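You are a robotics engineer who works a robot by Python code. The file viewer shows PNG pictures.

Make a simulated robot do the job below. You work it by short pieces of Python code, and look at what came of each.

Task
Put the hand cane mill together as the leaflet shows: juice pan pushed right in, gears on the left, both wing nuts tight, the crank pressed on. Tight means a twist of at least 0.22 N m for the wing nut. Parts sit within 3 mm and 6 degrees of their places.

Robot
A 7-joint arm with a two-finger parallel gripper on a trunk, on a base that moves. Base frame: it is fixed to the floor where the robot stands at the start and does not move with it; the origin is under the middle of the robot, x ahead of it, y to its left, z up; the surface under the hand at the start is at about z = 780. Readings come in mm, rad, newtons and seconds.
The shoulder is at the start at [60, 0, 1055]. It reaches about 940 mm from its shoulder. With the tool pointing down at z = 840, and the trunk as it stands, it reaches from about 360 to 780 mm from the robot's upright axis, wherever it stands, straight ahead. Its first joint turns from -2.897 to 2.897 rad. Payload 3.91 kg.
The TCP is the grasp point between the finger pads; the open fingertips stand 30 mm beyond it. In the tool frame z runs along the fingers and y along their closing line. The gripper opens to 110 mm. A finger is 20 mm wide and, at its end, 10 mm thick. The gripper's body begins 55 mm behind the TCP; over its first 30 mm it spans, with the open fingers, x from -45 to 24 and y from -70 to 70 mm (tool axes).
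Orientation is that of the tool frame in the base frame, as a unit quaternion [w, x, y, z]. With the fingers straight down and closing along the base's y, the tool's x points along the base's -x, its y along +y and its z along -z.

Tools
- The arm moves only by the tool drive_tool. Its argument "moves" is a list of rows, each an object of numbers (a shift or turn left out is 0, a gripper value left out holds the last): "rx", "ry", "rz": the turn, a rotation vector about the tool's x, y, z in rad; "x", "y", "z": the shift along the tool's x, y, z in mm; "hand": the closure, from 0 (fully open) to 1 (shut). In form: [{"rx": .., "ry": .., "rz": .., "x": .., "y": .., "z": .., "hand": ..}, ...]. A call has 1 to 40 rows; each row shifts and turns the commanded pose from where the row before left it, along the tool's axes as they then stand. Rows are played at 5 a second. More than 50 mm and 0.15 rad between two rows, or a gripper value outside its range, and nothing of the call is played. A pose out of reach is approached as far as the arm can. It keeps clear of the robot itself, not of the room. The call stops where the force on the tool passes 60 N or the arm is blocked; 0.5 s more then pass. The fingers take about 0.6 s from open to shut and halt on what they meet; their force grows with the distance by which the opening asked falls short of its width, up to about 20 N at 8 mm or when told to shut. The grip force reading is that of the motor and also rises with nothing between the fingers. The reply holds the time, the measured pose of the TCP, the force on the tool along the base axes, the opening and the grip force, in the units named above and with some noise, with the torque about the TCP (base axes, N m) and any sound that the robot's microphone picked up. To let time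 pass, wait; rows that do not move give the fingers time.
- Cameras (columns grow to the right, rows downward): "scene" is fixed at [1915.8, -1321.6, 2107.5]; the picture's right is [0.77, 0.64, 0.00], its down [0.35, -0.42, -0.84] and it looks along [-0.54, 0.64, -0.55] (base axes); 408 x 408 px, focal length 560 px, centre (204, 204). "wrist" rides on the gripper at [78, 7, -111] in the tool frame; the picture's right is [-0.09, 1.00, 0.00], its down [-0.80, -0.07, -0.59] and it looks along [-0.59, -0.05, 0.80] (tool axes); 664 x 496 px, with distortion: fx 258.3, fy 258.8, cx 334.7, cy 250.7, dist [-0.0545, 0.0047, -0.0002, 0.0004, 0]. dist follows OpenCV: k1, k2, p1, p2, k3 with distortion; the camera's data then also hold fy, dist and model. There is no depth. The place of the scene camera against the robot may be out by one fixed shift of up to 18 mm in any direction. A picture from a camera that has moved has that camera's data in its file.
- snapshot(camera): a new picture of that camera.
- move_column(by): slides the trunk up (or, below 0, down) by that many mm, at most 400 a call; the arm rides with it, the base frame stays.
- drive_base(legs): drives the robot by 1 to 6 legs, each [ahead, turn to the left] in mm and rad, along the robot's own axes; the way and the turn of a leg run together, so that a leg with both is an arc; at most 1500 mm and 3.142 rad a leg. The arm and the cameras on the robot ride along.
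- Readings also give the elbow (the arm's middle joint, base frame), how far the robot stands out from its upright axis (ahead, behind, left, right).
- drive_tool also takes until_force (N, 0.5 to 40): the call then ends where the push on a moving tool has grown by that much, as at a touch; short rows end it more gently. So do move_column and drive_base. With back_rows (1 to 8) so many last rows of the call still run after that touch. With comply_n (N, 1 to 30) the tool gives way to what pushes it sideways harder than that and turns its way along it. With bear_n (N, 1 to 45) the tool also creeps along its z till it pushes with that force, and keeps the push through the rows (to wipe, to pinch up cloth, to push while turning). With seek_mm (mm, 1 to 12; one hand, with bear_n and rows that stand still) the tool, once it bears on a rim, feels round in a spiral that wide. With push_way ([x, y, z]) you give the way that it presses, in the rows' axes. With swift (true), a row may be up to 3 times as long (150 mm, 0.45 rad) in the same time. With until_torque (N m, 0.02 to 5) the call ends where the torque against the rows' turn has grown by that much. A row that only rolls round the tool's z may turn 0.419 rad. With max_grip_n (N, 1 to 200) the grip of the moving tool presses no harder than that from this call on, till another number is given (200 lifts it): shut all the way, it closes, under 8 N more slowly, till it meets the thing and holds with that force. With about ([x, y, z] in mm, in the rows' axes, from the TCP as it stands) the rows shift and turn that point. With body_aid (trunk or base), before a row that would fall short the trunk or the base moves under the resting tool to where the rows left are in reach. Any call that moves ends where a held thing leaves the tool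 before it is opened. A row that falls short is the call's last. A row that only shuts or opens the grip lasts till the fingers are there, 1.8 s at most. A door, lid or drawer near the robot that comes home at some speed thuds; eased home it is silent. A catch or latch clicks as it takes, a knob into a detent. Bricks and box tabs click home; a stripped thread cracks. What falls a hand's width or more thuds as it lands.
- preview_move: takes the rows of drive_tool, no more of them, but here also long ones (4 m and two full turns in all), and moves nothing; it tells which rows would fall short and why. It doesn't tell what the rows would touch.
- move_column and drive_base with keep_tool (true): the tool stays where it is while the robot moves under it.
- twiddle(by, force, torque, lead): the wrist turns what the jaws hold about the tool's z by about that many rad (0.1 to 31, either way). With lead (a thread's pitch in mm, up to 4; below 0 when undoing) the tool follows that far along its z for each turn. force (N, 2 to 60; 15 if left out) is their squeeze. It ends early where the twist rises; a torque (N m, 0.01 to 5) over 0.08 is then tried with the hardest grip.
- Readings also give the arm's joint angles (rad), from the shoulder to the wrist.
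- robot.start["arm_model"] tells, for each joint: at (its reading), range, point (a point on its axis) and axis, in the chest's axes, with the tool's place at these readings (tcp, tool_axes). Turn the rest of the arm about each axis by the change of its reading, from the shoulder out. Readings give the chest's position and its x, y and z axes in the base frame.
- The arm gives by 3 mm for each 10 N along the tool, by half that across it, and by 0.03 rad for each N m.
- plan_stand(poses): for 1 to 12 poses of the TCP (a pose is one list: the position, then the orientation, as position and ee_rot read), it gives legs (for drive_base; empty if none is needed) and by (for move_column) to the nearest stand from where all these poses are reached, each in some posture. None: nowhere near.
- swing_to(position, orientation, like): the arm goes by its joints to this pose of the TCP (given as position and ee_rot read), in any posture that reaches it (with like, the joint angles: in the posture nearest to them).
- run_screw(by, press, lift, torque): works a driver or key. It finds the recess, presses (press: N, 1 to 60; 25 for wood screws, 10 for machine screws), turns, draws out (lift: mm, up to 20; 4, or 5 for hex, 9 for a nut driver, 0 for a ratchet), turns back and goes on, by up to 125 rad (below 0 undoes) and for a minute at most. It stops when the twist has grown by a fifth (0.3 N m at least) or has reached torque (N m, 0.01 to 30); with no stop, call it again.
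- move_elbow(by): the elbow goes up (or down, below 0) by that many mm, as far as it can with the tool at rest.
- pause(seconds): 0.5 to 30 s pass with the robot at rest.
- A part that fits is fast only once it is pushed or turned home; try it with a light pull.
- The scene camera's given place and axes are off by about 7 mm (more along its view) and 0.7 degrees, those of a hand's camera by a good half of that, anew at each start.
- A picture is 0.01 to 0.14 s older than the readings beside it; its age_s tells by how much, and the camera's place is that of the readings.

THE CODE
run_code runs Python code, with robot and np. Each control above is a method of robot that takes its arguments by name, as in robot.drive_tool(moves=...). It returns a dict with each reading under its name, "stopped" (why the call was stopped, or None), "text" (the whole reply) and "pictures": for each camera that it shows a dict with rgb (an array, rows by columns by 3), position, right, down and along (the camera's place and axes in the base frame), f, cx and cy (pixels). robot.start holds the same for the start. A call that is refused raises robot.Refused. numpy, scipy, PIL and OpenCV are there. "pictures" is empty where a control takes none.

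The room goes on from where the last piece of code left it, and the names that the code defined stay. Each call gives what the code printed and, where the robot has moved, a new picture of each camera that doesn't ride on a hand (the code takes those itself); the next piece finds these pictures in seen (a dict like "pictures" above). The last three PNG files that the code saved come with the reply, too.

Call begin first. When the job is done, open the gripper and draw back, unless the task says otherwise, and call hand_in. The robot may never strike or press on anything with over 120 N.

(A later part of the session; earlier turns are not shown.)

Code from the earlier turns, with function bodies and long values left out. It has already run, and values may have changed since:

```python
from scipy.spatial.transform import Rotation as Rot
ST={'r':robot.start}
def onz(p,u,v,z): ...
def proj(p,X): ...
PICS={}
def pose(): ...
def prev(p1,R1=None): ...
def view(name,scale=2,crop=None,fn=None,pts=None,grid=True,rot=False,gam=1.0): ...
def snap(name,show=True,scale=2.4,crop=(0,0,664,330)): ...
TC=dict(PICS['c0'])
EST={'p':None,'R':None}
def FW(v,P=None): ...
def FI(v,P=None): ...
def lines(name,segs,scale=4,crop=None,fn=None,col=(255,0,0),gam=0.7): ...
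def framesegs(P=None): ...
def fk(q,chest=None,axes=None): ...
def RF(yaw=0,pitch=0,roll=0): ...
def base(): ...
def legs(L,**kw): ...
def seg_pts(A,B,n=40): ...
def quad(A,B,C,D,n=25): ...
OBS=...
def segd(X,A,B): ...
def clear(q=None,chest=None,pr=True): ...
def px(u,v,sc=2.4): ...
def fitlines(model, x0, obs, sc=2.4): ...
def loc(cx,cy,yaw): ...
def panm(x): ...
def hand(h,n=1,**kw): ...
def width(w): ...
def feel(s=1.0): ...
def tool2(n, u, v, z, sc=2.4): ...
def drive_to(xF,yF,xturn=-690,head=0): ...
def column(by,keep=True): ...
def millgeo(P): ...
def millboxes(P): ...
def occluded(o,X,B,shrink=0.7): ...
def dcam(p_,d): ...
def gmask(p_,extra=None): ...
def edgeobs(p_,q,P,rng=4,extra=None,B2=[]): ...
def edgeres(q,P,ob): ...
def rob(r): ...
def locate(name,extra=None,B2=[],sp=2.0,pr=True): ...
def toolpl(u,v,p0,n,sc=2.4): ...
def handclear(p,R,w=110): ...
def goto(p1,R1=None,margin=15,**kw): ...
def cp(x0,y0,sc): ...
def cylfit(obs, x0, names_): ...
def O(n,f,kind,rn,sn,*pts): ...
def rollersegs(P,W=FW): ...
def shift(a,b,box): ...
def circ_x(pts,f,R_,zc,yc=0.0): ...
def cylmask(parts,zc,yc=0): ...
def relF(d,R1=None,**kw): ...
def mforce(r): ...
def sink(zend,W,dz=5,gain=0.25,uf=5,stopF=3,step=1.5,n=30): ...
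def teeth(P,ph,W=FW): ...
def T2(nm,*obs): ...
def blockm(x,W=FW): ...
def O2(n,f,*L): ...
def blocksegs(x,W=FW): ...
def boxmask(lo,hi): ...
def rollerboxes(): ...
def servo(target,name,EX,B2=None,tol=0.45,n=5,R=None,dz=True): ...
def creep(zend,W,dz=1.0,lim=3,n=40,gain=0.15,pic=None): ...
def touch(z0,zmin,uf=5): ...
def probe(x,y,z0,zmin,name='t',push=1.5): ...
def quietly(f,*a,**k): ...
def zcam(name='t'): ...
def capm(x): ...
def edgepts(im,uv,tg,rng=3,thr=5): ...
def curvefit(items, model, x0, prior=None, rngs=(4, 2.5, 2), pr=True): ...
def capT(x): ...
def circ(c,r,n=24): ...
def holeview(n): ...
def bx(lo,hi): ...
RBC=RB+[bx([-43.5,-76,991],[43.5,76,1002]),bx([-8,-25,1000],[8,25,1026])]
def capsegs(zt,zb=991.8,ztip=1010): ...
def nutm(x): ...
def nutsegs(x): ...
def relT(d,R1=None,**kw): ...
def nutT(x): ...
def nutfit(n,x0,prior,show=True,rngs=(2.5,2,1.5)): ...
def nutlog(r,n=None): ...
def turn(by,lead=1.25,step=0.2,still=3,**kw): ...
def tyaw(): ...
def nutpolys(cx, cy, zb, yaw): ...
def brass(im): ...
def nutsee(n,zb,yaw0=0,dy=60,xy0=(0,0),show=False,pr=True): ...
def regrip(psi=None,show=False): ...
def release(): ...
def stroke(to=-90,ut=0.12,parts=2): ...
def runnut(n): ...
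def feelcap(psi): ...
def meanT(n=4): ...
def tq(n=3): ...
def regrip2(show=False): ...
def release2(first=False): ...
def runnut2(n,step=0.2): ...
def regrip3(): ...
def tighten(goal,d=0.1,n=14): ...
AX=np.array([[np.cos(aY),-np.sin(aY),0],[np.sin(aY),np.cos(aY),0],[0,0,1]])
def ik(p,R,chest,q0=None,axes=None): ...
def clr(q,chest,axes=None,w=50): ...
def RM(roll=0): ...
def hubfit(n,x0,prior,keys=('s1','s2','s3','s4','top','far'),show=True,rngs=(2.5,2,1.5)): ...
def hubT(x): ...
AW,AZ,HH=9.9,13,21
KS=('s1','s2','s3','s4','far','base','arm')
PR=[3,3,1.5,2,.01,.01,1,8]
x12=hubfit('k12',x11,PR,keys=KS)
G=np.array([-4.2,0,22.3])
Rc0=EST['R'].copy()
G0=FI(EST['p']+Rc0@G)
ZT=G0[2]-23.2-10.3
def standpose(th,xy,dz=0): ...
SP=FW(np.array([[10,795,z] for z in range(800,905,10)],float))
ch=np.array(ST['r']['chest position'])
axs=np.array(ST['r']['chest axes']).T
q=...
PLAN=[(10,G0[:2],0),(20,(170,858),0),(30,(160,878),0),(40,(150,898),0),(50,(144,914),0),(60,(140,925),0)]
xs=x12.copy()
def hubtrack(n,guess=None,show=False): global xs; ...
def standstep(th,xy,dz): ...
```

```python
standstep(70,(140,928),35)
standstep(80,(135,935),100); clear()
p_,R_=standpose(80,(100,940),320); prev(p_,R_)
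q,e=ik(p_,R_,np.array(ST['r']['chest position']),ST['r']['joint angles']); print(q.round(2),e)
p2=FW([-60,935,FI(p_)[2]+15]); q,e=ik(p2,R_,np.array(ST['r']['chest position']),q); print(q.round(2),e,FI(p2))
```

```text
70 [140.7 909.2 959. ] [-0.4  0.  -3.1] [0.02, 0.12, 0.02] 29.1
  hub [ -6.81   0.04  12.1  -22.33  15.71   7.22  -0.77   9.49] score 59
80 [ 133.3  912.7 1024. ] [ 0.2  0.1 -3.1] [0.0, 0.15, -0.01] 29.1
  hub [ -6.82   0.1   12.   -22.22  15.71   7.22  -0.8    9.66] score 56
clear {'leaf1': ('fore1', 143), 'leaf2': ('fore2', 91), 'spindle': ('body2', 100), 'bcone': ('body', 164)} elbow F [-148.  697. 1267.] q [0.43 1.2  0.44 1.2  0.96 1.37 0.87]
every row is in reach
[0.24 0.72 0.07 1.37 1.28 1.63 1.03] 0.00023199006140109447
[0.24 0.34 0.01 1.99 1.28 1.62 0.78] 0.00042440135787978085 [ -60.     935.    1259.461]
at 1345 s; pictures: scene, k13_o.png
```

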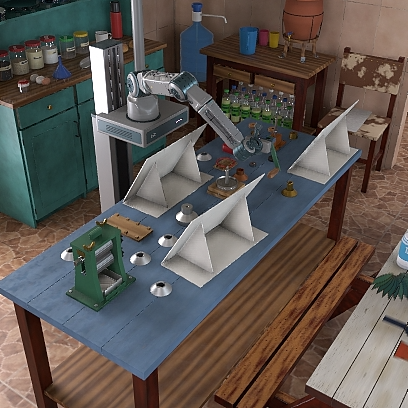

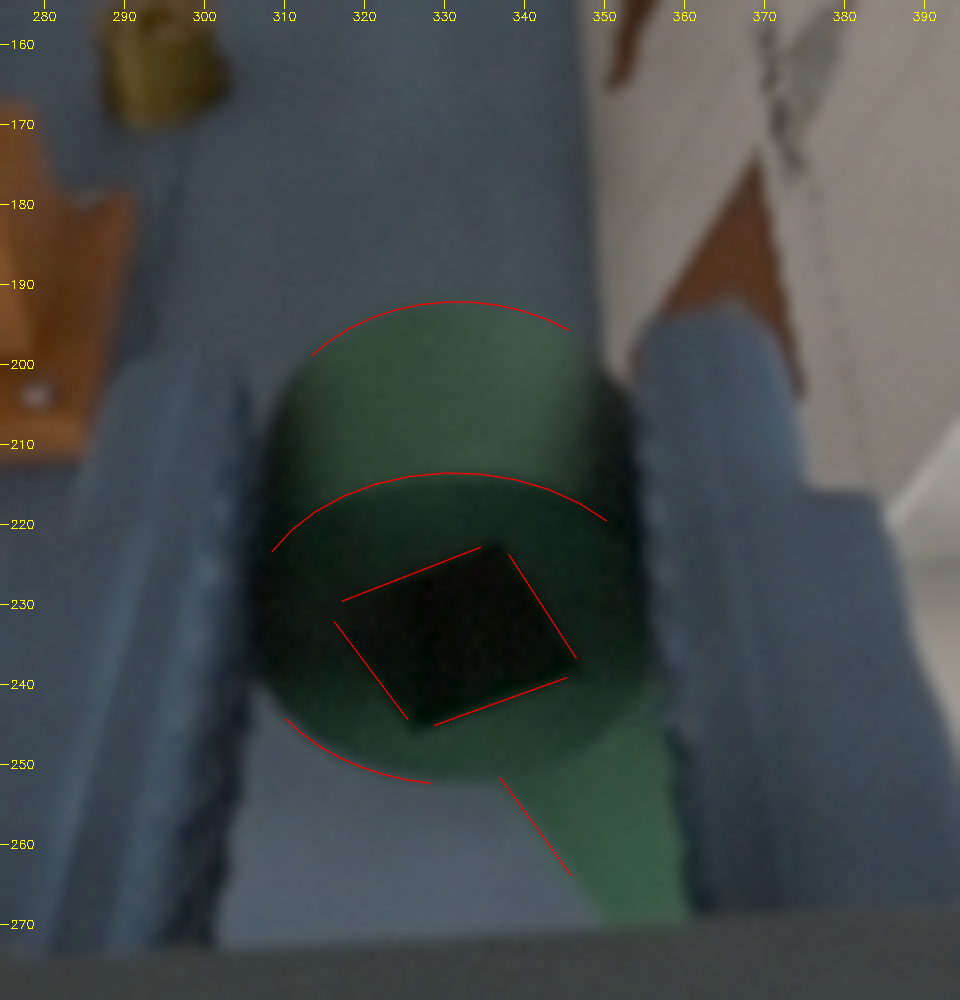

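```python
def Rrel(x=None):
    x=xs if x is None else x
    return (Rot.from_rotvec(np.radians([x[6],x[7],0]))*Rot.from_euler('z',x[3],degrees=True)).as_matrix()
RT=RM(0)@Rrel().T; print((AX.T@RT).round(3))
r=goto(FW([125,918,1120]),RT,step=8,rstep=0.035,quiet=True,still=3); clear(); print(mforce(r).round(1),r['wrist_torque'])
r=goto(FW([90,930,1255]),RT,step=12,quiet=True); clear()
r=goto(FW([-70,935,1265]),RT,step=12,still=3); clear()
snap('k15',show=False); hubtrack('k15',show=True)
```

```text
[[ 0.372  0.925 -0.076]
 [ 0.168  0.014  0.986]
 [ 0.913 -0.379 -0.15 ]]
clear {'leaf1': ('upper', 187), 'leaf2': ('fore2', 127)} elbow F [-165.  711. 1324.] q [0.41 1.04 0.42 1.23 1.   1.49 1.35]
[ 0.1  0.2 -2.8] [-0.03, -0.04, -0.03]
clear {} elbow F [-221.  723. 1411.] q [0.46 0.77 0.47 1.35 1.08 1.53 1.5 ]
t 1355.1 pos [570.3, 542.4, 1266.2] q [-0.57, 0.595, 0.472, 0.315] F [-0.2, 0.4, -3.2] T [-0.02, -0.01, 0.02] w 29.1 gf 19.3 stop None
   > mean force: [-0.21, -0.1, -3.52]
   > joints allow a turn about the tool's z of: [1.745, -6.109]
clear {'leaf1': ('body', 194)} elbow F [-340.  747. 1503.] q [0.64 0.38 0.49 1.97 1.16 1.54 1.24]
  hub [ -6.91   0.02  12.11 -21.18  15.71   7.22  -0.8   10.01] score 55
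at 1355 s; pictures: scene, k15_o.png
```

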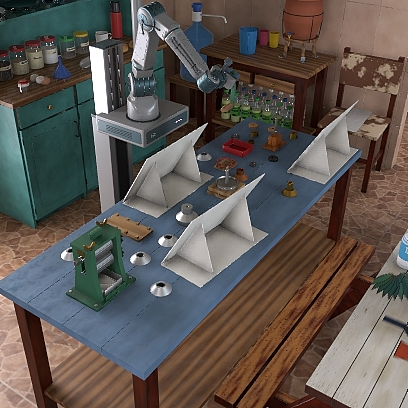

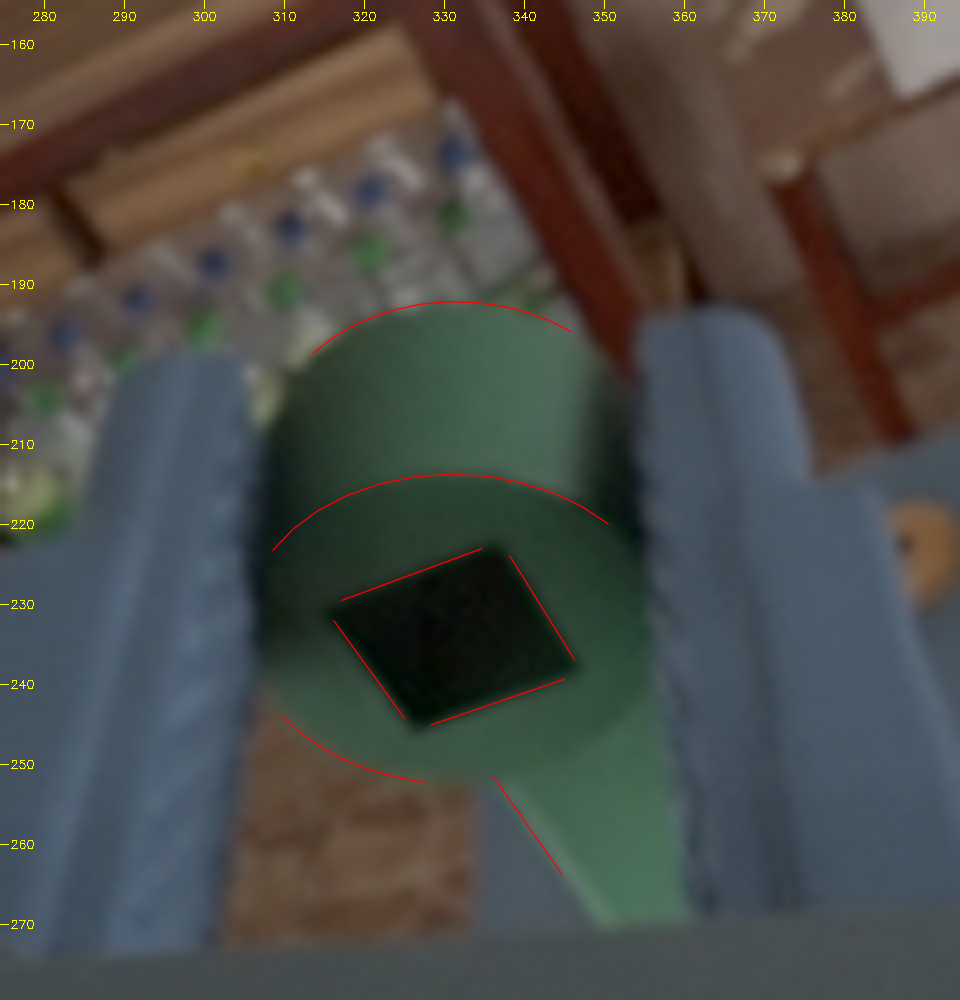

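```python
xsF=np.arange(-1500,500,5.); ysF=np.arange(400,-1400,-5.)
Xg,Yg=np.meshgrid(xsF[::-1],ysF,indexing='ij'); W=FW(np.stack([Xg,Yg,0*Xg],-1)).reshape(-1,3)
cand=[]
tgtp=FW(np.array([[-690,-450,0],[-690,-700,0],[-500,-400,0],[-900,-450,0]],float))
for n,p_ in PICS.items():
    if not isinstance(p_,dict) or 'rgb' not in p_ or n.endswith('L'): continue
    d=(tgtp-p_['position'])@p_['along']; uv=proj(p_,tgtp); dirs=(tgtp-p_['position']); c=d/np.linalg.norm(dirs,axis=1)
    ok=(c>0.5)&(uv[:,0]>0)&(uv[:,0]<p_['rgb'].shape[1])&(uv[:,1]>0)&(uv[:,1]<270)
    if ok.sum()>=2: cand.append((n,int(ok.sum()),FI(p_['position']).round().tolist()))
print(cand)
```

```text
[('w0', 3, [-380.0, 295.0, 1261.0]), ('c4', 4, [-132.0, 151.0, 1249.0]), ('c6', 4, [-195.0, 210.0, 1256.0]), ('c7', 4, [-180.0, 263.0, 1238.0]), ('c8', 3, [-115.0, 267.0, 1237.0]), ('c10', 4, [-125.0, 307.0, 1205.0]), ('c11', 2, [-224.0, 288.0, 1194.0]), ('f5', 4, [-113.0, 213.0, 1164.0]), ('f7', 3, [-17.0, 284.0, 1052.0]), ('p11', 4, [-157.0, 213.0, 1269.0]), ('p12', 3, [-119.0, -43.0, 977.0]), ('q11', 4, [74.0, 27.0, 1176.0]), ('s9', 4, [9.0, 87.0, 1197.0]), ('s10', 4, [9.0, 90.0, 1179.0]), ('s11', 4, [9.0, 89.0, 1148.0]), ('s12', 4, [11.0, 89.0, 1140.0]), ('s13', 4, [11.0, 88.0, 1111.0]), ('s14', 4, [10.0, 87.0, 1094.0]), ('s15', 4, [9.0, 88.0, 1044.0]), ('s16', 4, [8.0, 88.0, 1027.0]), ('s17', 4, [10.0, 87.0, 1177.0]), ('s18', 4, [11.0, 165.0, 1153.0]), ('m2', 4, [-332.0, 216.0, 957.0]), ('m3', 4, [-332.0, 216.0, 927.0]), ('m4', 4, [-333.0, 216.0, 930.0]), ('m5', 4, [-333.0, 217.0, 944.0]), ('m6', 4, [89.0, -140.0, 1170.0]), ('m7', 4, [71.0, -136.0, 1170.0]), ('m8', 4, [87.0, -113.0, 1169.0]), ('m9', 4, [86.0, -112.0, 1155.0]), ('m10', 2, [96.0, -24.0, 1155.0]), ('n2', 3, [-139.0, 281.0, 977.0]), ('n3', 4, [-154.0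, 329.0, 910.0]), ('n13', 3, [48.0, 77.0, 1156.0]), ('n14', 3, [47.0, 77.0, 1156.0]), ('n15', 3, [47.0, 77.0, 1155.0])]
at 1355 s; pictures: none, as the robot has not moved
```

```python
def floorsegs(cx,cy,z=0):
    S=circ([-690,cy,z],370,32)
    P=FW(np.array([[cx+258,cy+258,z],[cx+258,cy-258,z],[cx-258,cy-258,z],[cx-258,cy+258,z]],float)); S+=list(zip(P,np.roll(P,1,0)))
    return S
for n in['c6','s9','n3']:
    lines(n,floorsegs(-590,-180),scale=2,crop=(0,0,664,330),gam=0.8,fn=n+'_f.png')
```

```text
at 1355 s; pictures: c6_f.png, s9_f.png, n3_f.png
```

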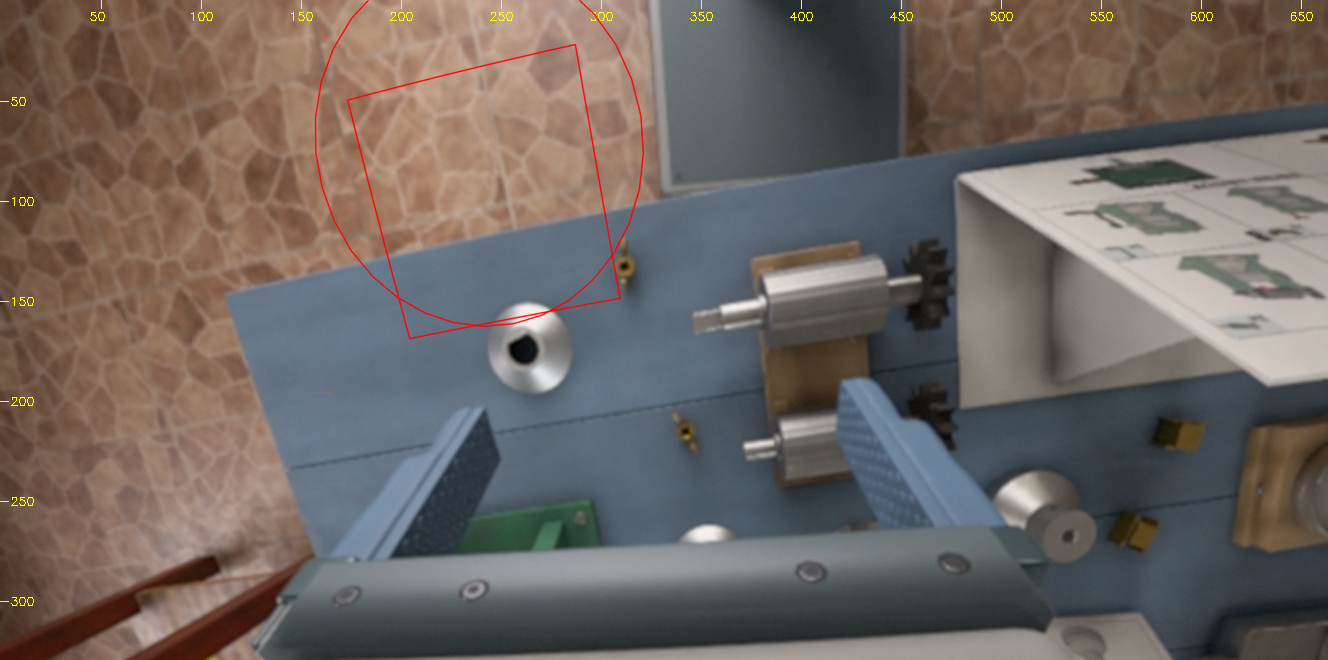

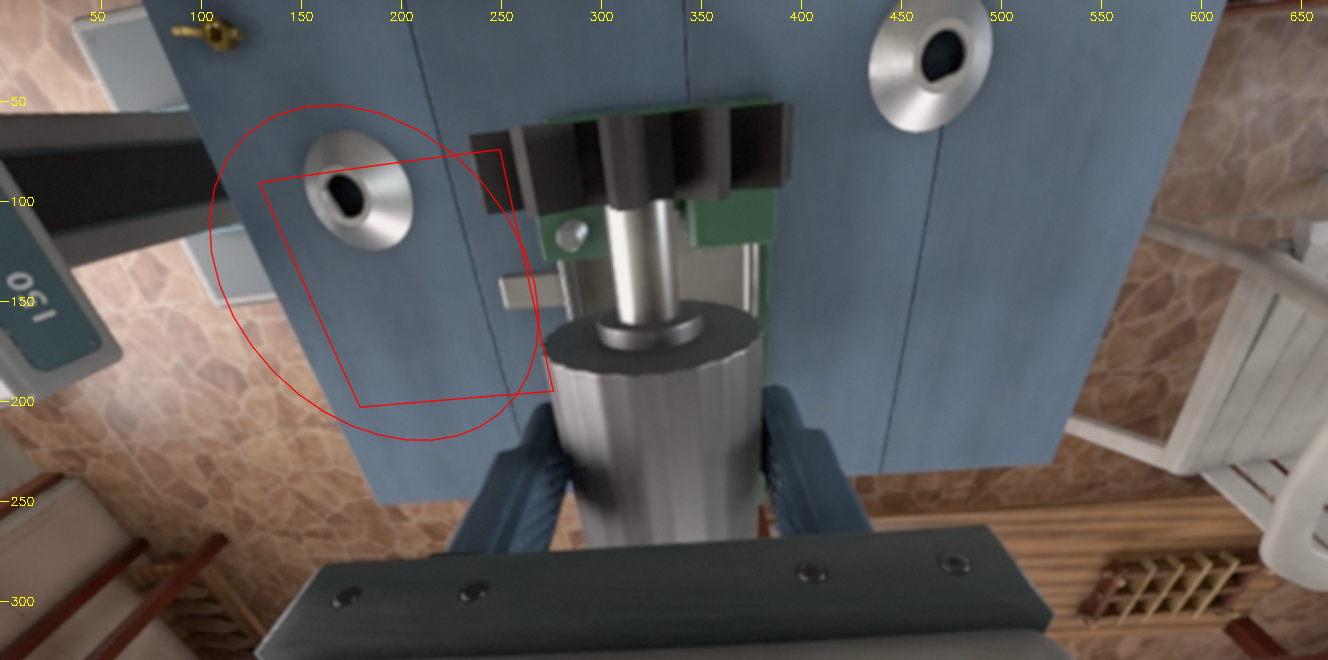

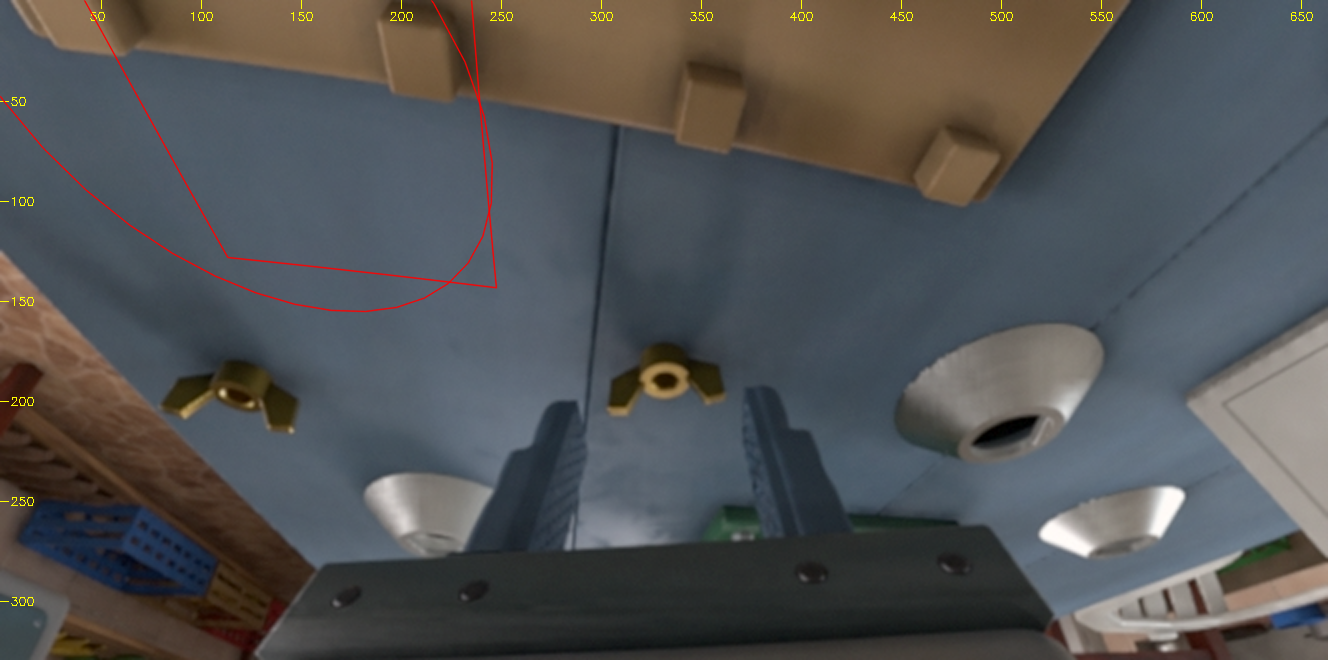

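```python
for z in(700,780,900): print('mint corner',z,FI(onz(PICS['h7'],*px(65,382),z)).round(),FI(onz(PICS['h7'],*px(530,665),z)).round())
print('rack foot',FI(onz(PICS['h7'],*px(320,25),0)).round(),FI(onz(PICS['c6'],105,283,0)).round())
drive_to(-590,-190,xturn=-720)
clear(); r=feel(0.8); snap('k16',show=False); hubtrack('k16'); view('k16',scale=2,crop=(0,0,664,330),gam=0.8)
```

```text
mint corner 700 [ 129. -760.  700.] [1065. -715.  700.]
mint corner 780 [  62. -628.  780.] [ 836. -591.  780.]
mint corner 900 [ -38. -431.  900.] [ 493. -406.  900.]
rack foot [ 134. -712.    0.] [  155. -1212.     0.]
t 1356.8 pos [394.2, 527.6, 1265.6] q [-0.57, 0.594, 0.473, 0.315] F [0.6, 0.2, -3.2] T [0.0, 0.0, -0.01] w 29.1 gf 19.2 stop None
base [-75.8, 385.4, 0.092] chest [-73.2, 386.3, 1161.0] F [-724.291  834.542] head 0.20501300461094374
t 1360.9 pos [65.7, -82.9, 1266.2] q [-0.18, 0.754, -0.088, 0.626] F [0.1, -0.7, -2.5] T [0.01, -0.02, 0.01] w 29.1 gf 20.0 stop None
base [-74.6, 383.9, -1.487] chest [-73.0, 386.1, 1161.0] F [-724.11   834.325] head -90.13995604804377
t 1366.4 pos [146.9, -1111.7, 1266.1] q [-0.177, 0.754, -0.09, 0.627] F [0.0, -0.2, -1.9] T [-0.01, 0.02, -0.03] w 29.1 gf 19.7 stop None
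base [12.9, -644.4, -1.493] chest [12.4, -641.1, 1161.2] F [-729.369 -196.406] head -90.53108232754069
t 1370.5 pos [479.8, -504.1, 1266.3] q [-0.568, 0.597, 0.469, 0.318] F [0.4, 0.3, -3.3] T [0.01, 0.01, 0.0] w 29.1 gf 19.5 stop None
base [9.7, -640.1, 0.084] chest [12.6, -641.1, 1161.2] F [-729.17  -196.423] head -0.32410251229607745
t 1372.3 pos [619.9, -491.5, 1266.0] q [-0.568, 0.597, 0.469, 0.317] F [-0.8, -0.8, -2.7] T [0.02, 0.0, -0.05] w 29.1 gf 19.7 stop None
base [152.3, -636.0, 0.085] chest [152.0, -629.5, 1162.1] F [-589.29  -197.126] head -0.2898431047610339
clear {} elbow F [-382. -287. 1503.] q [0.64 0.38 0.49 1.97 1.16 1.54 1.23]
pos [620.2, -491.5, 1265.8] F(mill) [-110.8 -100.8 1265.8] ['mean force: [0.21, 0.22, -3.49]'] T [0.0, -0.03, 0.0] w 29.1 gf 19.8
  hub [ -6.88   0.13  12.02 -22.35  15.71   7.22  -0.9   10.49] score 45
at 1373 s; pictures: scene, k16.png
```

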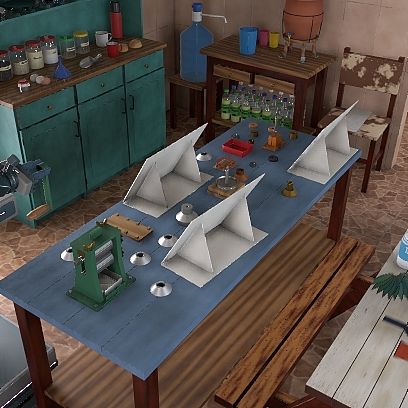

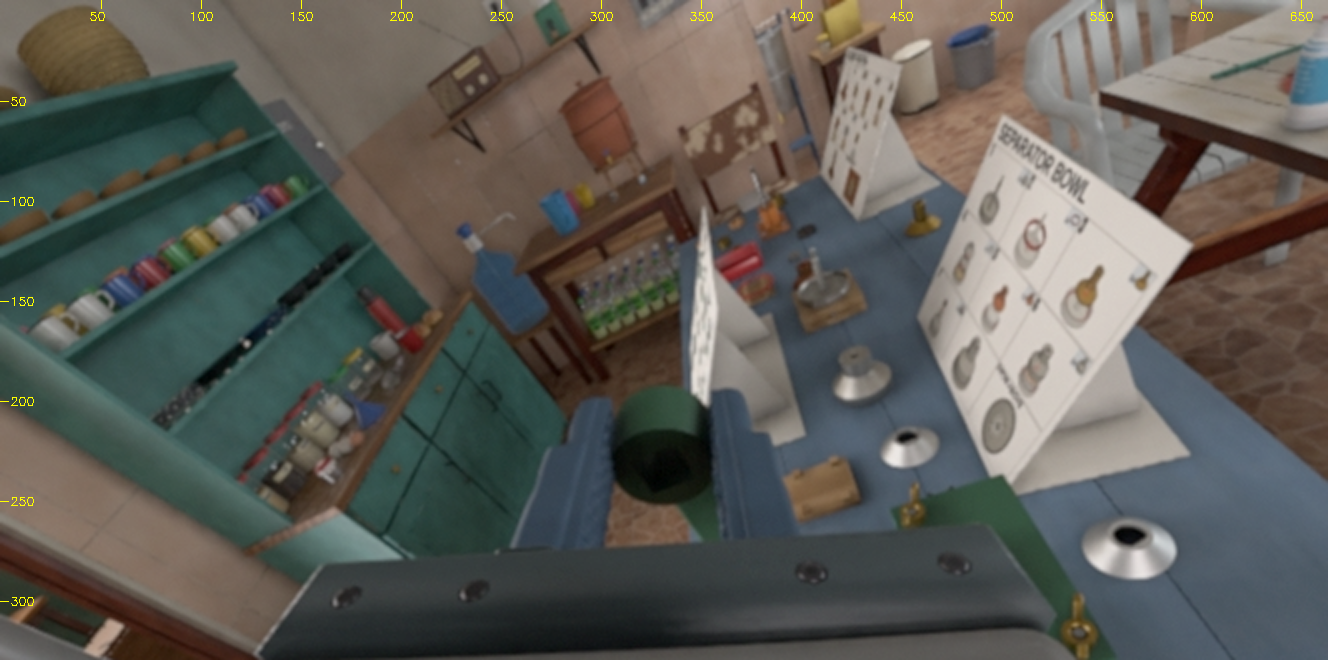

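```python
def hubface(x=None):
    x=xs if x is None else x
    return np.array(x[:3])+Rrel(x)@np.array([0,0,HH])
def mountpose(x_,y_,z_,roll=0):
    R_=RM(roll)@Rrel().T; return FW([x_,y_,z_])-R_@hubface(),R_
xs[3]=-22.4; xs[7]=10.2
p_,R_=mountpose(-50,-150,1150)
goto(p_,R_,step=14,quiet=True); clear()
column(-110,False)
p_,R_=mountpose(-50,-140,975); prev(p_,R_)
r=goto(p_,R_,step=10,still=3,until_force=8); clear()
snap('k17',show=False); hubtrack('k17'); view('k17',scale=2.4,crop=(0,0,664,330),gam=0.8)
```

```text
clear {} elbow F [-293. -353. 1419.] q [0.63 0.74 0.39 1.72 0.98 1.56 1.15]
t 1377.5 pos [693.0, -568.5, 1048.3] q [-0.569, 0.597, 0.471, 0.312] F [0.2, -0.7, -2.6] T [-0.01, 0.02, 0.0] w 29.1 gf 19.8 stop None
[151.7, -629.3, 1052.9]
clear {'mill': ('body', 170)} elbow F [-295. -354. 1310.] q [0.64 0.74 0.39 1.72 0.98 1.56 1.15]
every row is in reach
t 1381.0 pos [691.8, -556.3, 981.7] q [-0.571, 0.594, 0.475, 0.31] F [0.3, -0.2, -2.7] T [-0.01, 0.01, 0.02] w 29.1 gf 19.9 stop None
   > mean force: [-0.05, 0.15, -3.48]
   > joints allow a turn about the tool's z of: [2.094, -5.411]
clear {'mill': ('body', 151)} elbow F [-266. -363. 1274.] q [0.6  0.86 0.37 1.72 0.96 1.48 1.05]
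  hub [ -6.89   0.1   12.08 -22.37  15.71   7.22  -0.93   9.68] score 53
at 1381 s; pictures: scene, k17.png
```

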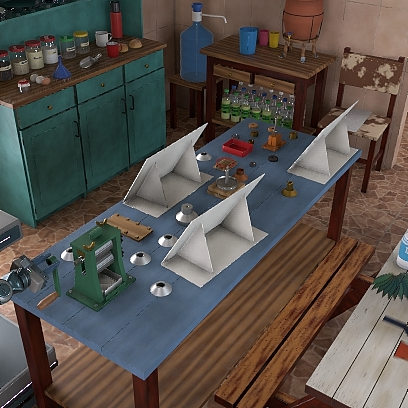

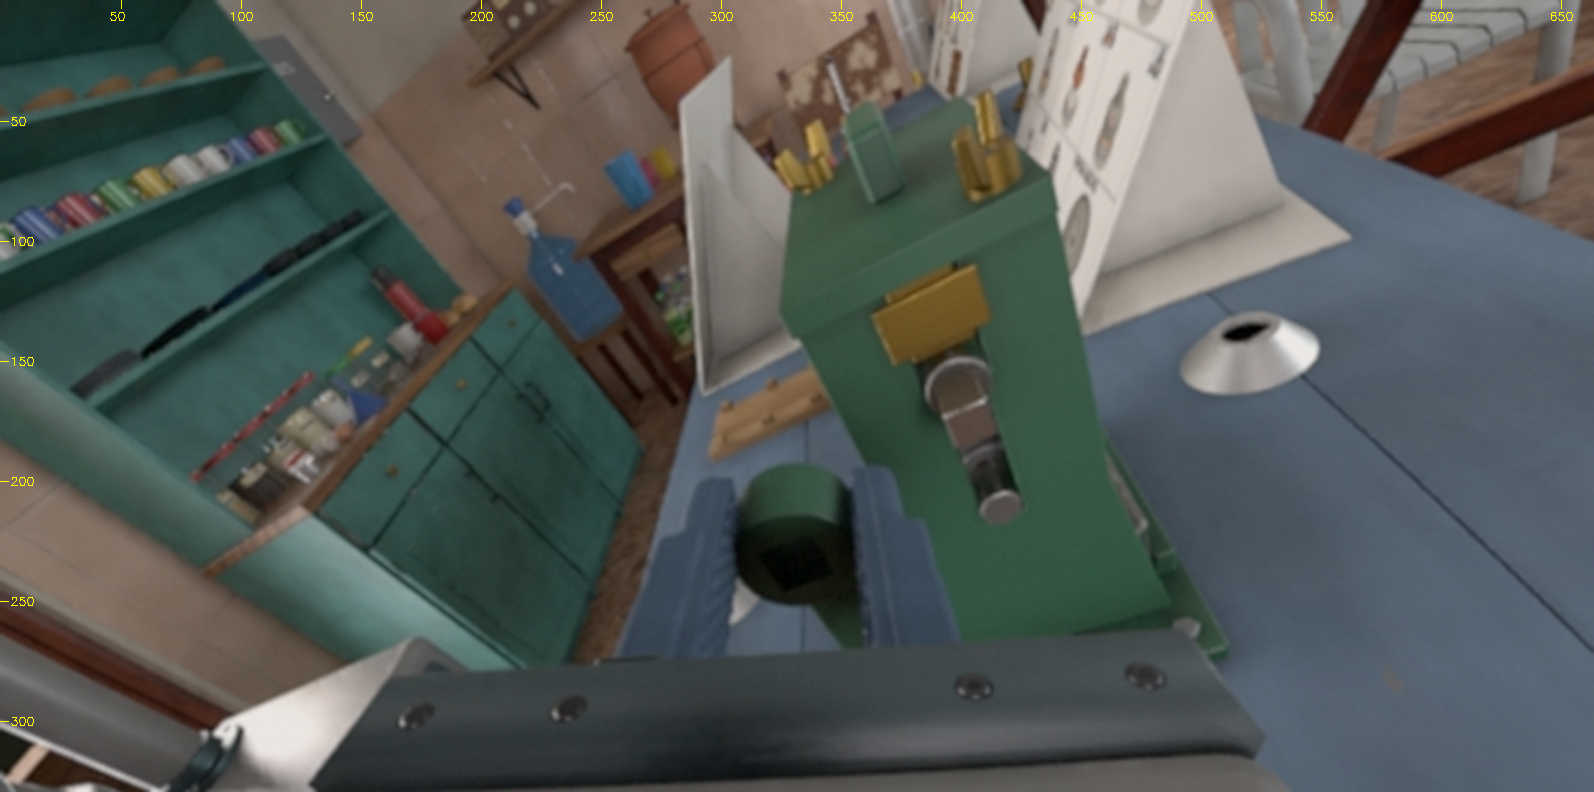

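```python
EXk=boxmask([-25,-17,8],[13,17,37])+boxmask([-90,-5,20],[-15,45,55])
for n,pos in[('k18',(-42,-112,956)),('k19',(-42,-132,956)),('k20',(0,-132,952.4)),('k21',(40,-132,956))]:
    p_,R_=mountpose(*pos); goto(p_,R_,step=8,quiet=True,still=3,margin=None,until_force=6)
    snap(n,show=False); t,Rt=locate(n,EXk,RBC); print('   rot err',Rot.from_matrix(R_@Rt.T).as_rotvec(degrees=True).round(2))
def sqsegs(x):
    cx,cz,ang,h,yt=x; a=np.radians(ang); P=lambda u,w,y:FW([cx+u*np.cos(a)-w*np.sin(a),y,cz+u*np.sin(a)+w*np.cos(a)])
    c=[(-h,-h),(h,-h),(h,h),(-h,h)]
    return [(P(*c[i],yt),P(*c[(i+1)%4],yt)) for i in range(4)]+[(P(*c[i],yt),P(*c[i],-77.5)) for i in(2,3)]
xq=[0,952.4,0,6.8,-100]
for n in['k18','k20','k21']:
    uv=proj(PICS[n+'L'],FW([0,-92,952.4])); crop=(int(uv[0])-35,int(uv[1])-35,int(uv[0])+35,int(uv[1])+35); print(n,crop)
    view(n,scale=12,crop=crop,gam=0.8)
```

```text
k18 n 36 med|r| 0.14 d [-0.14  1.66 -0.  ] [ 0.02 -0.04  0.  ] sd [0.5  0.58 2.  ] TCP(mill) [ -38.96 -143.42  962.68] read [ -39.49 -144.07  962.8 ]
   rot err [ 0.02  0.27 -0.52]
k19 n 42 med|r| 0.14 d [-0.4   2.52  0.18] [ 0.03 -0.    0.  ] sd [0.54 0.61 1.42] TCP(mill) [ -39.53 -162.22  963.54] read [ -39.52 -162.54  963.9 ]
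   rot err [ 0.04  0.18 -0.22]
k20 n 35 med|r| 0.21 d [ 0.65  1.09 -0.49] [-0.01  0.02  0.  ] sd [0.79 1.25 1.61] TCP(mill) [   3.55 -162.76  959.87] read [   3.38 -163.31  960.8 ]
   rot err [ 0.02  0.1  -0.27]
k21 n 38 med|r| 0.18 d [-0.8   0.79 -0.  ] [ 0.01 -0.01  0.03] sd [0.57 0.84 2.  ] TCP(mill) [  42.99 -163.67  964.37] read [  43.22 -164.62  964.  ]
   rot err [-0.04  0.17 -0.2 ]
k18 (356, 138, 426, 208)
k20 (297, 145, 367, 215)
k21 (257, 168, 327, 238)
at 1390 s; pictures: scene, k18.png, k20.png, k21.png
```

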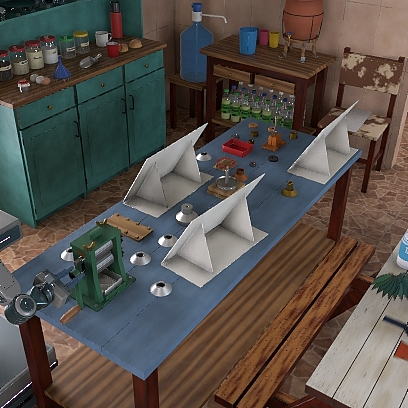

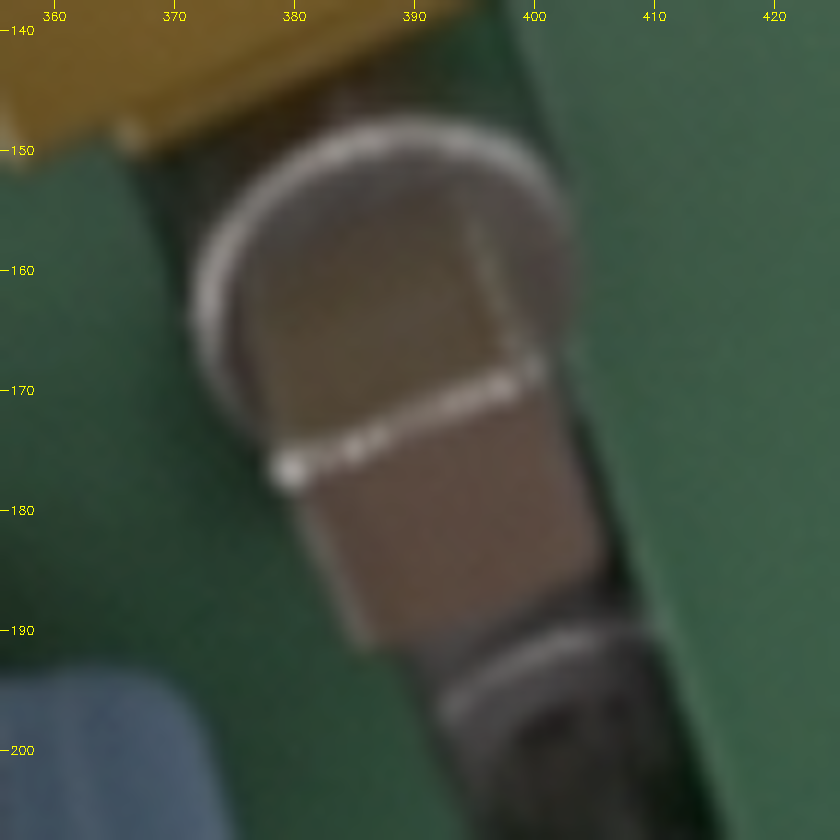

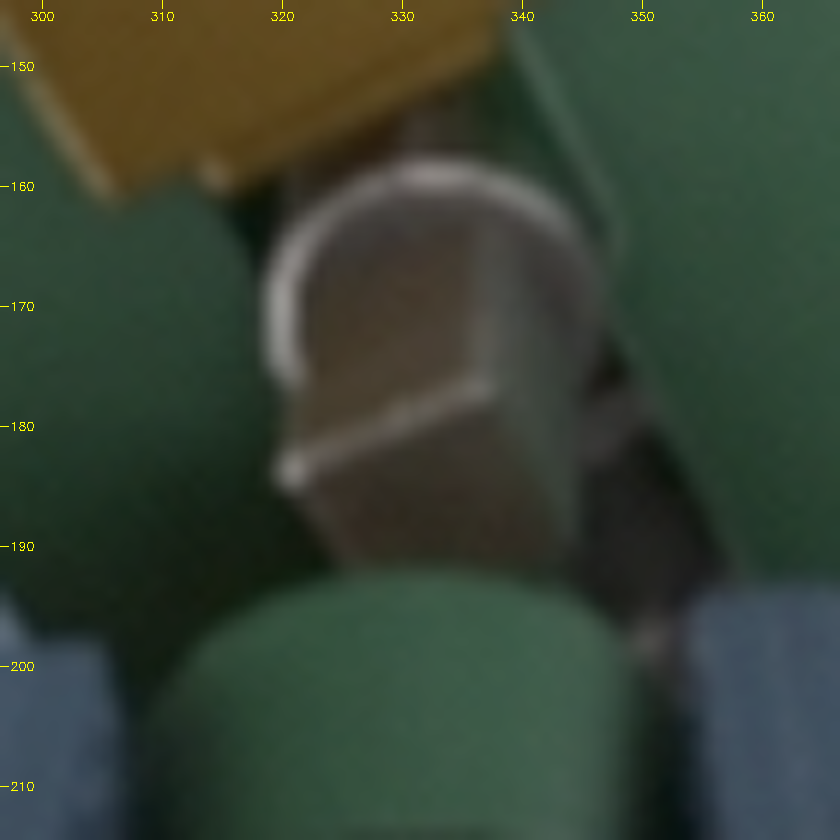

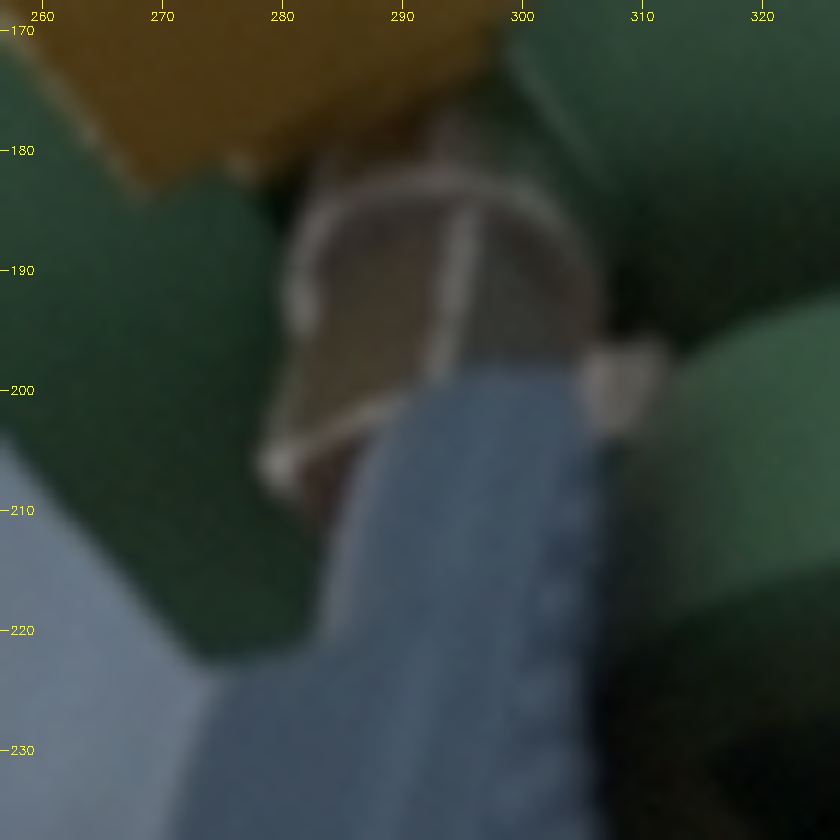

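```python
def sqm(x):
    cx,cz,ang,h,yt,yr=x; a=np.radians(ang); P=lambda u,w,y:FW([cx+u*np.cos(a)-w*np.sin(a),y,cz+u*np.sin(a)+w*np.cos(a)])
    return dict(TL=P(-h,h,yt),TR=P(h,h,yt),BR=P(h,-h,yt),BL=P(-h,-h,yt),rL=P(-h,h,yr),rR=P(h,h,yr))
c18=cp(356,138,12);c20=cp(297,145,12);c21=cp(257,168,12)
ob=[('k18L',k,*c18(*uv)) for k,uv in dict(TL=(278,468),TR=(537,366),BR=(614,567),BL=(356,657),rL=(243,265),rR=(465,190)).items()]
ob+=[('k20L',k,*c20(*uv)) for k,uv in dict(TL=(283,472),TR=(490,385),BR=(582,547),rR=(487,220),rL=(303,300)).items()]
ob+=[('k21L',k,*c21(*uv)) for k,uv in dict(TL=(270,467),rR=(465,205)).items()]
xq=fitlines(sqm,[0,952.4,0,6.8,-100,-77.5],ob,sc=1)
for n,k,u,v in ob: print(n,k,(proj(PICS[n],sqm(xq)[k])-[u,v]).round(1),end='; ')
for n,crop in[('k18',(356,138,426,208)),('k20',(297,145,367,215))]:
    lines(n+'L',sqsegs(xq[:5]),scale=12,crop=crop,gam=0.8,fn=n+'_o.png')
```

```text
fit [ -0.5  951.29  -0.28   6.83 -99.   -78.38] rms 0.77 max 1.69
k18L TL [0.4 0.2]; k18L TR [-0.3  0.2]; k18L BR [-0.7  0.6]; k18L BL [0.8 0.8]; k18L rL [0.1 1.5]; k18L rR [ 0.6 -0.4]; k20L TL [-0.2 -1. ]; k20L TR [-0.8 -1.1]; k20L BR [-0.4 -0. ]; k20L rR [-0.5 -1.2]; k20L rL [-0.6 -0.7]; k21L TL [ 0.7 -0.1]; k21L rR [1.7 0.9];
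at 1390 s; pictures: k18_o.png, k20_o.png
```

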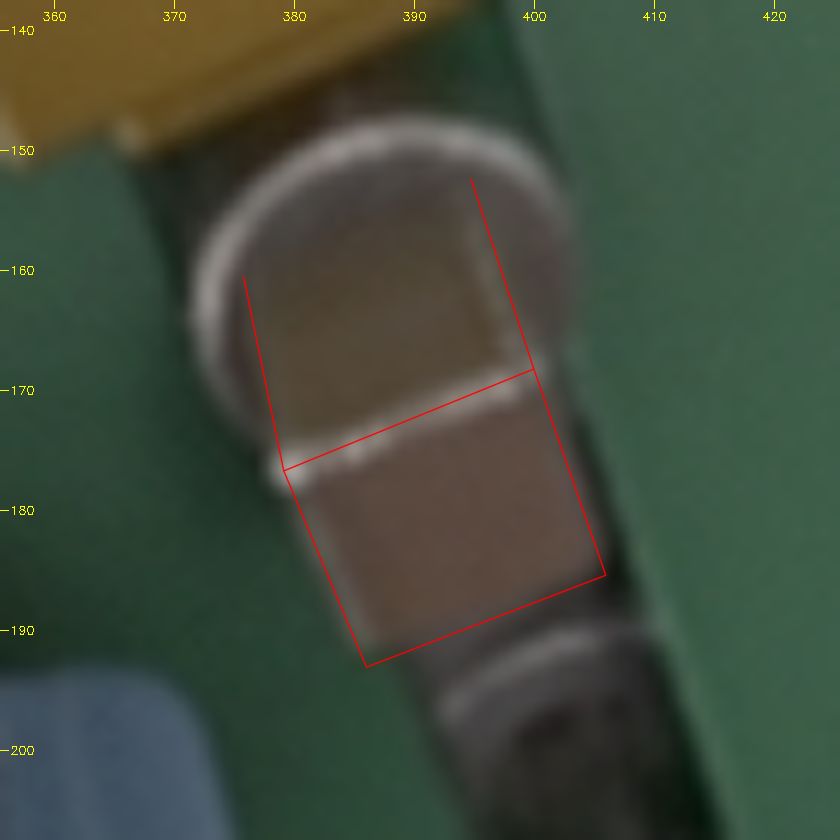

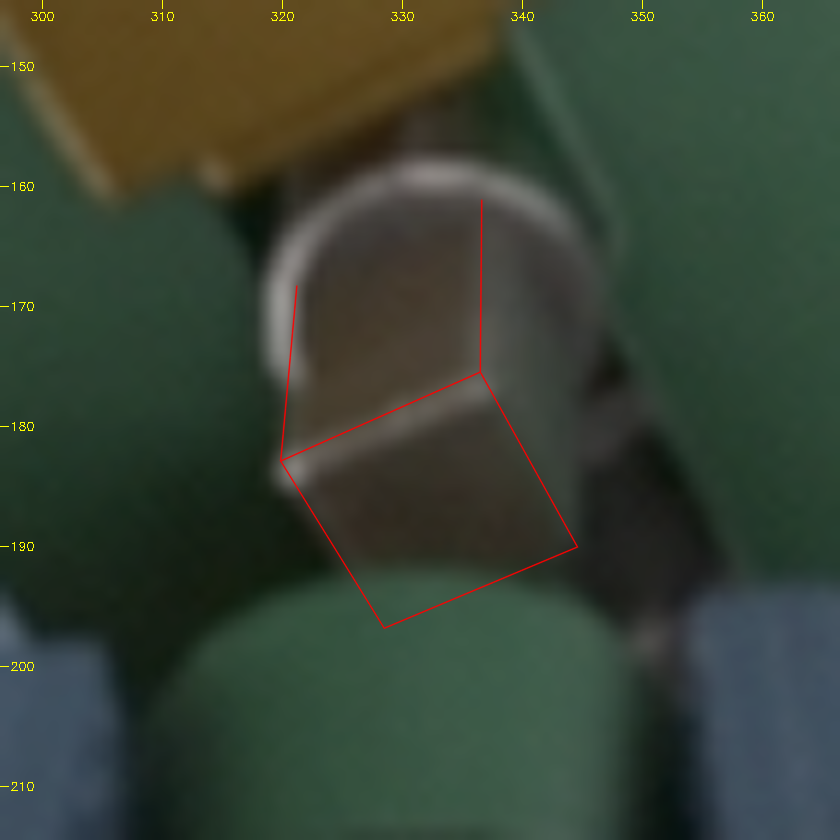

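```python
XS=[]
for n in['k18','k19','k20','k21']: XS.append(hubtrack(n).copy())
xs=np.mean(XS,0); print(xs.round(2))
p_,R_=mountpose(0,-132,952); goto(p_,R_,step=8,quiet=True,margin=None,until_force=6)
p_,R_=mountpose(-0.5,-104,951.3,-0.0); r=goto(p_,R_,step=4,quiet=True,still=3,margin=None,until_force=5)
def hubF(n):
    t,Rt=locate(n,EXk,RBC,pr=False); Rk_=AX.T@Rt@Rrel()
    print('  hub face F',FI(t+Rt@hubface()).round(2),'by reading',FI(PICS[n]['tcp'][0]+PICS[n]['tcp'][1]@hubface()).round(2),'rot',Rot.from_matrix(Rk_@(AX.T@RM(0)).T).as_rotvec(degrees=True).round(2))
def ringsegs(cx,cz,r_,y_):
    t=np.radians(np.linspace(-10,190,25)); P=FW(np.c_[cx+r_*np.cos(t),y_+0*t,cz+r_*np.sin(t)]); return list(zip(P[:-1],P[1:]))
snap('k22',show=False); hubF('k22')
lines('k18L',sqsegs(xq[:5])+ringsegs(-0.5,951.3,10.3,-78.4),scale=12,crop=(356,138,426,208),gam=0.8,fn='a.png')
lines('k22L',sqsegs(xq[:5])+ringsegs(-0.5,951.3,10.3,-78.4),scale=10,crop=(285,140,380,235),gam=0.7,fn='b.png')
```

```text
hub [ -6.72   0.08  11.87 -22.42  15.71   7.22  -1.07   9.66] score 54
  hub [ -6.74   0.09  11.9  -22.58  15.71   7.22  -1.05   9.39] score 57
  hub [ -6.55   0.06  11.53 -22.53  15.71   7.22  -1.05  10.47] score 59
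  hub [ -6.57   0.04  11.55 -22.49  15.71   7.22  -1.02  10.56] score 58
[ -6.64   0.07  11.71 -22.51  15.71   7.22  -1.05  10.02]
  hub face F [  -0.13 -102.74  950.94] by reading [   0.23 -104.15  951.72] rot [-0.08  0.06 -0.01]
at 1394 s; pictures: scene, a.png, b.png
```

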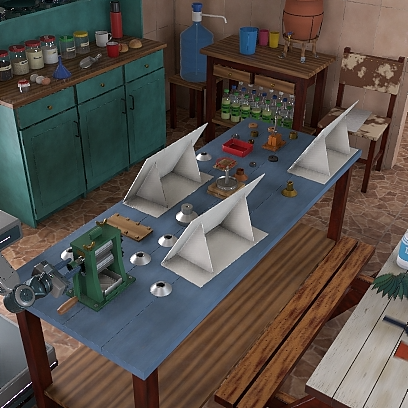

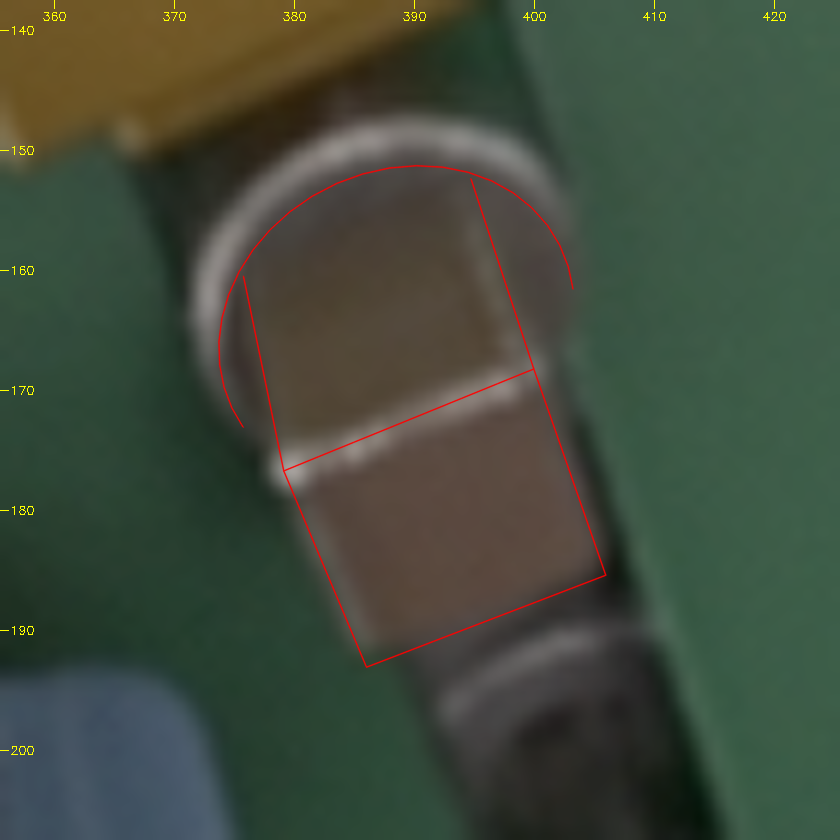

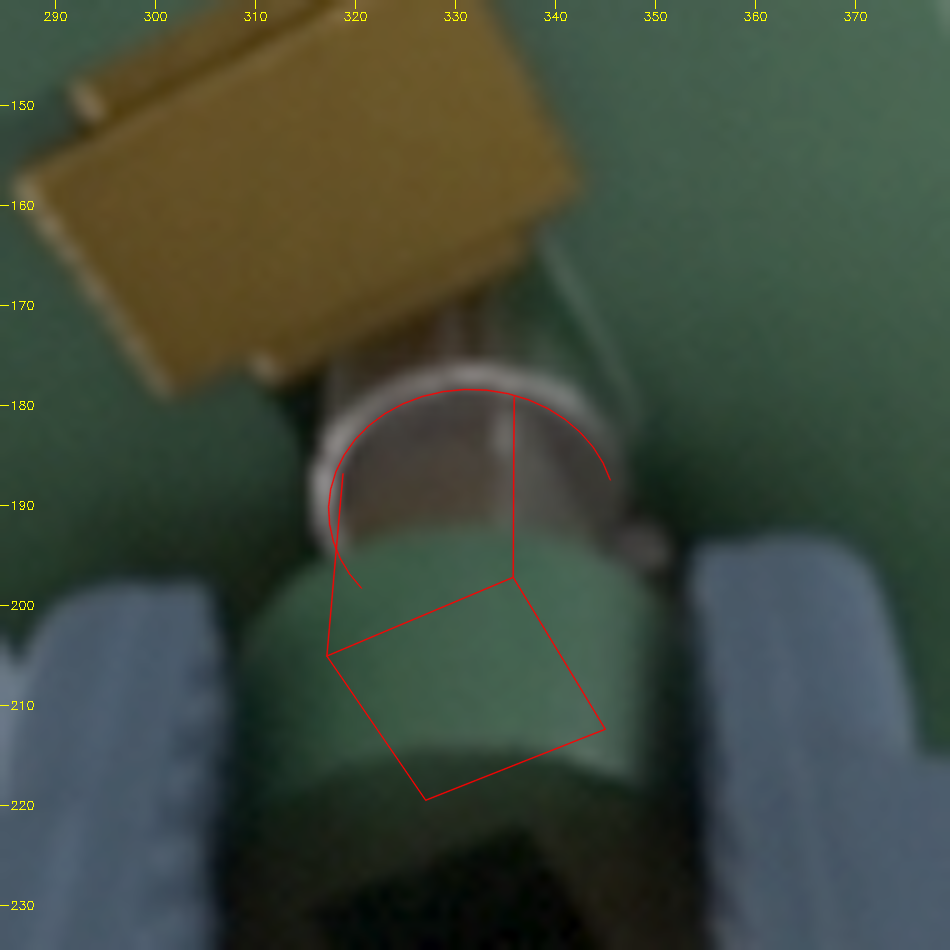

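```python
def klog(r):
    F=mforce(r); p_,R_=pose(); T_=AX.T@np.array(r['wrist_torque'])
    print(FI(p_+R_@hubface()).round(1),'F',F.round(1),'T',T_.round(2),'w',r['grip_width'],[l for l in r['text'].split('\n') if 'sound' in l or 'click' in l]); return F
r=relF([-0.35,1.0,-0.4],margin=None,quiet=True,still=3,blend=0); klog(r)
for k in range(12):
    r=relF([0,0.8,0],margin=None,quiet=True,still=3,blend=0); F=klog(r)
    if F[1]<-2: break
snap('k23',show=False); hubtrack('k23'); hubF('k23')
lines('k23L',sqsegs(xq[:5])+ringsegs(-0.5,951.3,10.3,-78.4),scale=10,crop=(285,150,380,255),gam=0.7,fn='b.png')
```

```text
[  -0.2 -102.3  952.3] F [ 0.  -0.1 -3.3] T [ 0.03 -0.01 -0.01] w 29.1 []
[  -0.2 -102.3  952.2] F [-0.1 -0.2 -3.1] T [-0.01  0.01 -0.03] w 29.1 []
[  -0.8 -102.2  951.8] F [-0.1  0.2 -3.1] T [ 0.03 -0.   -0.03] w 29.1 []
[   0.2 -100.6  950.4] F [ 0.2  0.2 -2.9] T [ 0.04 -0.02  0.  ] w 29.1 []
[   0.5 -100.6  950.6] F [-0.1 -0.1 -2.8] T [ 0.02 -0.03 -0.02] w 29.1 []
[ -1.6 -99.1 950.8] F [ 0.1 -0.2 -3.1] T [ 0.02 -0.02  0.01] w 29.1 []
[ -1.7 -98.8 951. ] F [ 0.6 -0.9 -3.4] T [-0.04 -0.04 -0.06] w 29.1 []
[ -1.6 -98.7 951.1] F [ 1.8 -2.5 -3.3] T [-0.06 -0.06 -0.06] w 29.1 []
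  hub [ -6.57   0.11  11.51 -23.1   15.71   7.22  -1.06  10.  ] score 52
  hub face F [ -1.01 -97.45 951.95] by reading [ -1.51 -98.85 951.19] rot [-0.2  -0.52 -0.22]
at 1401 s; pictures: scene, b.png
```

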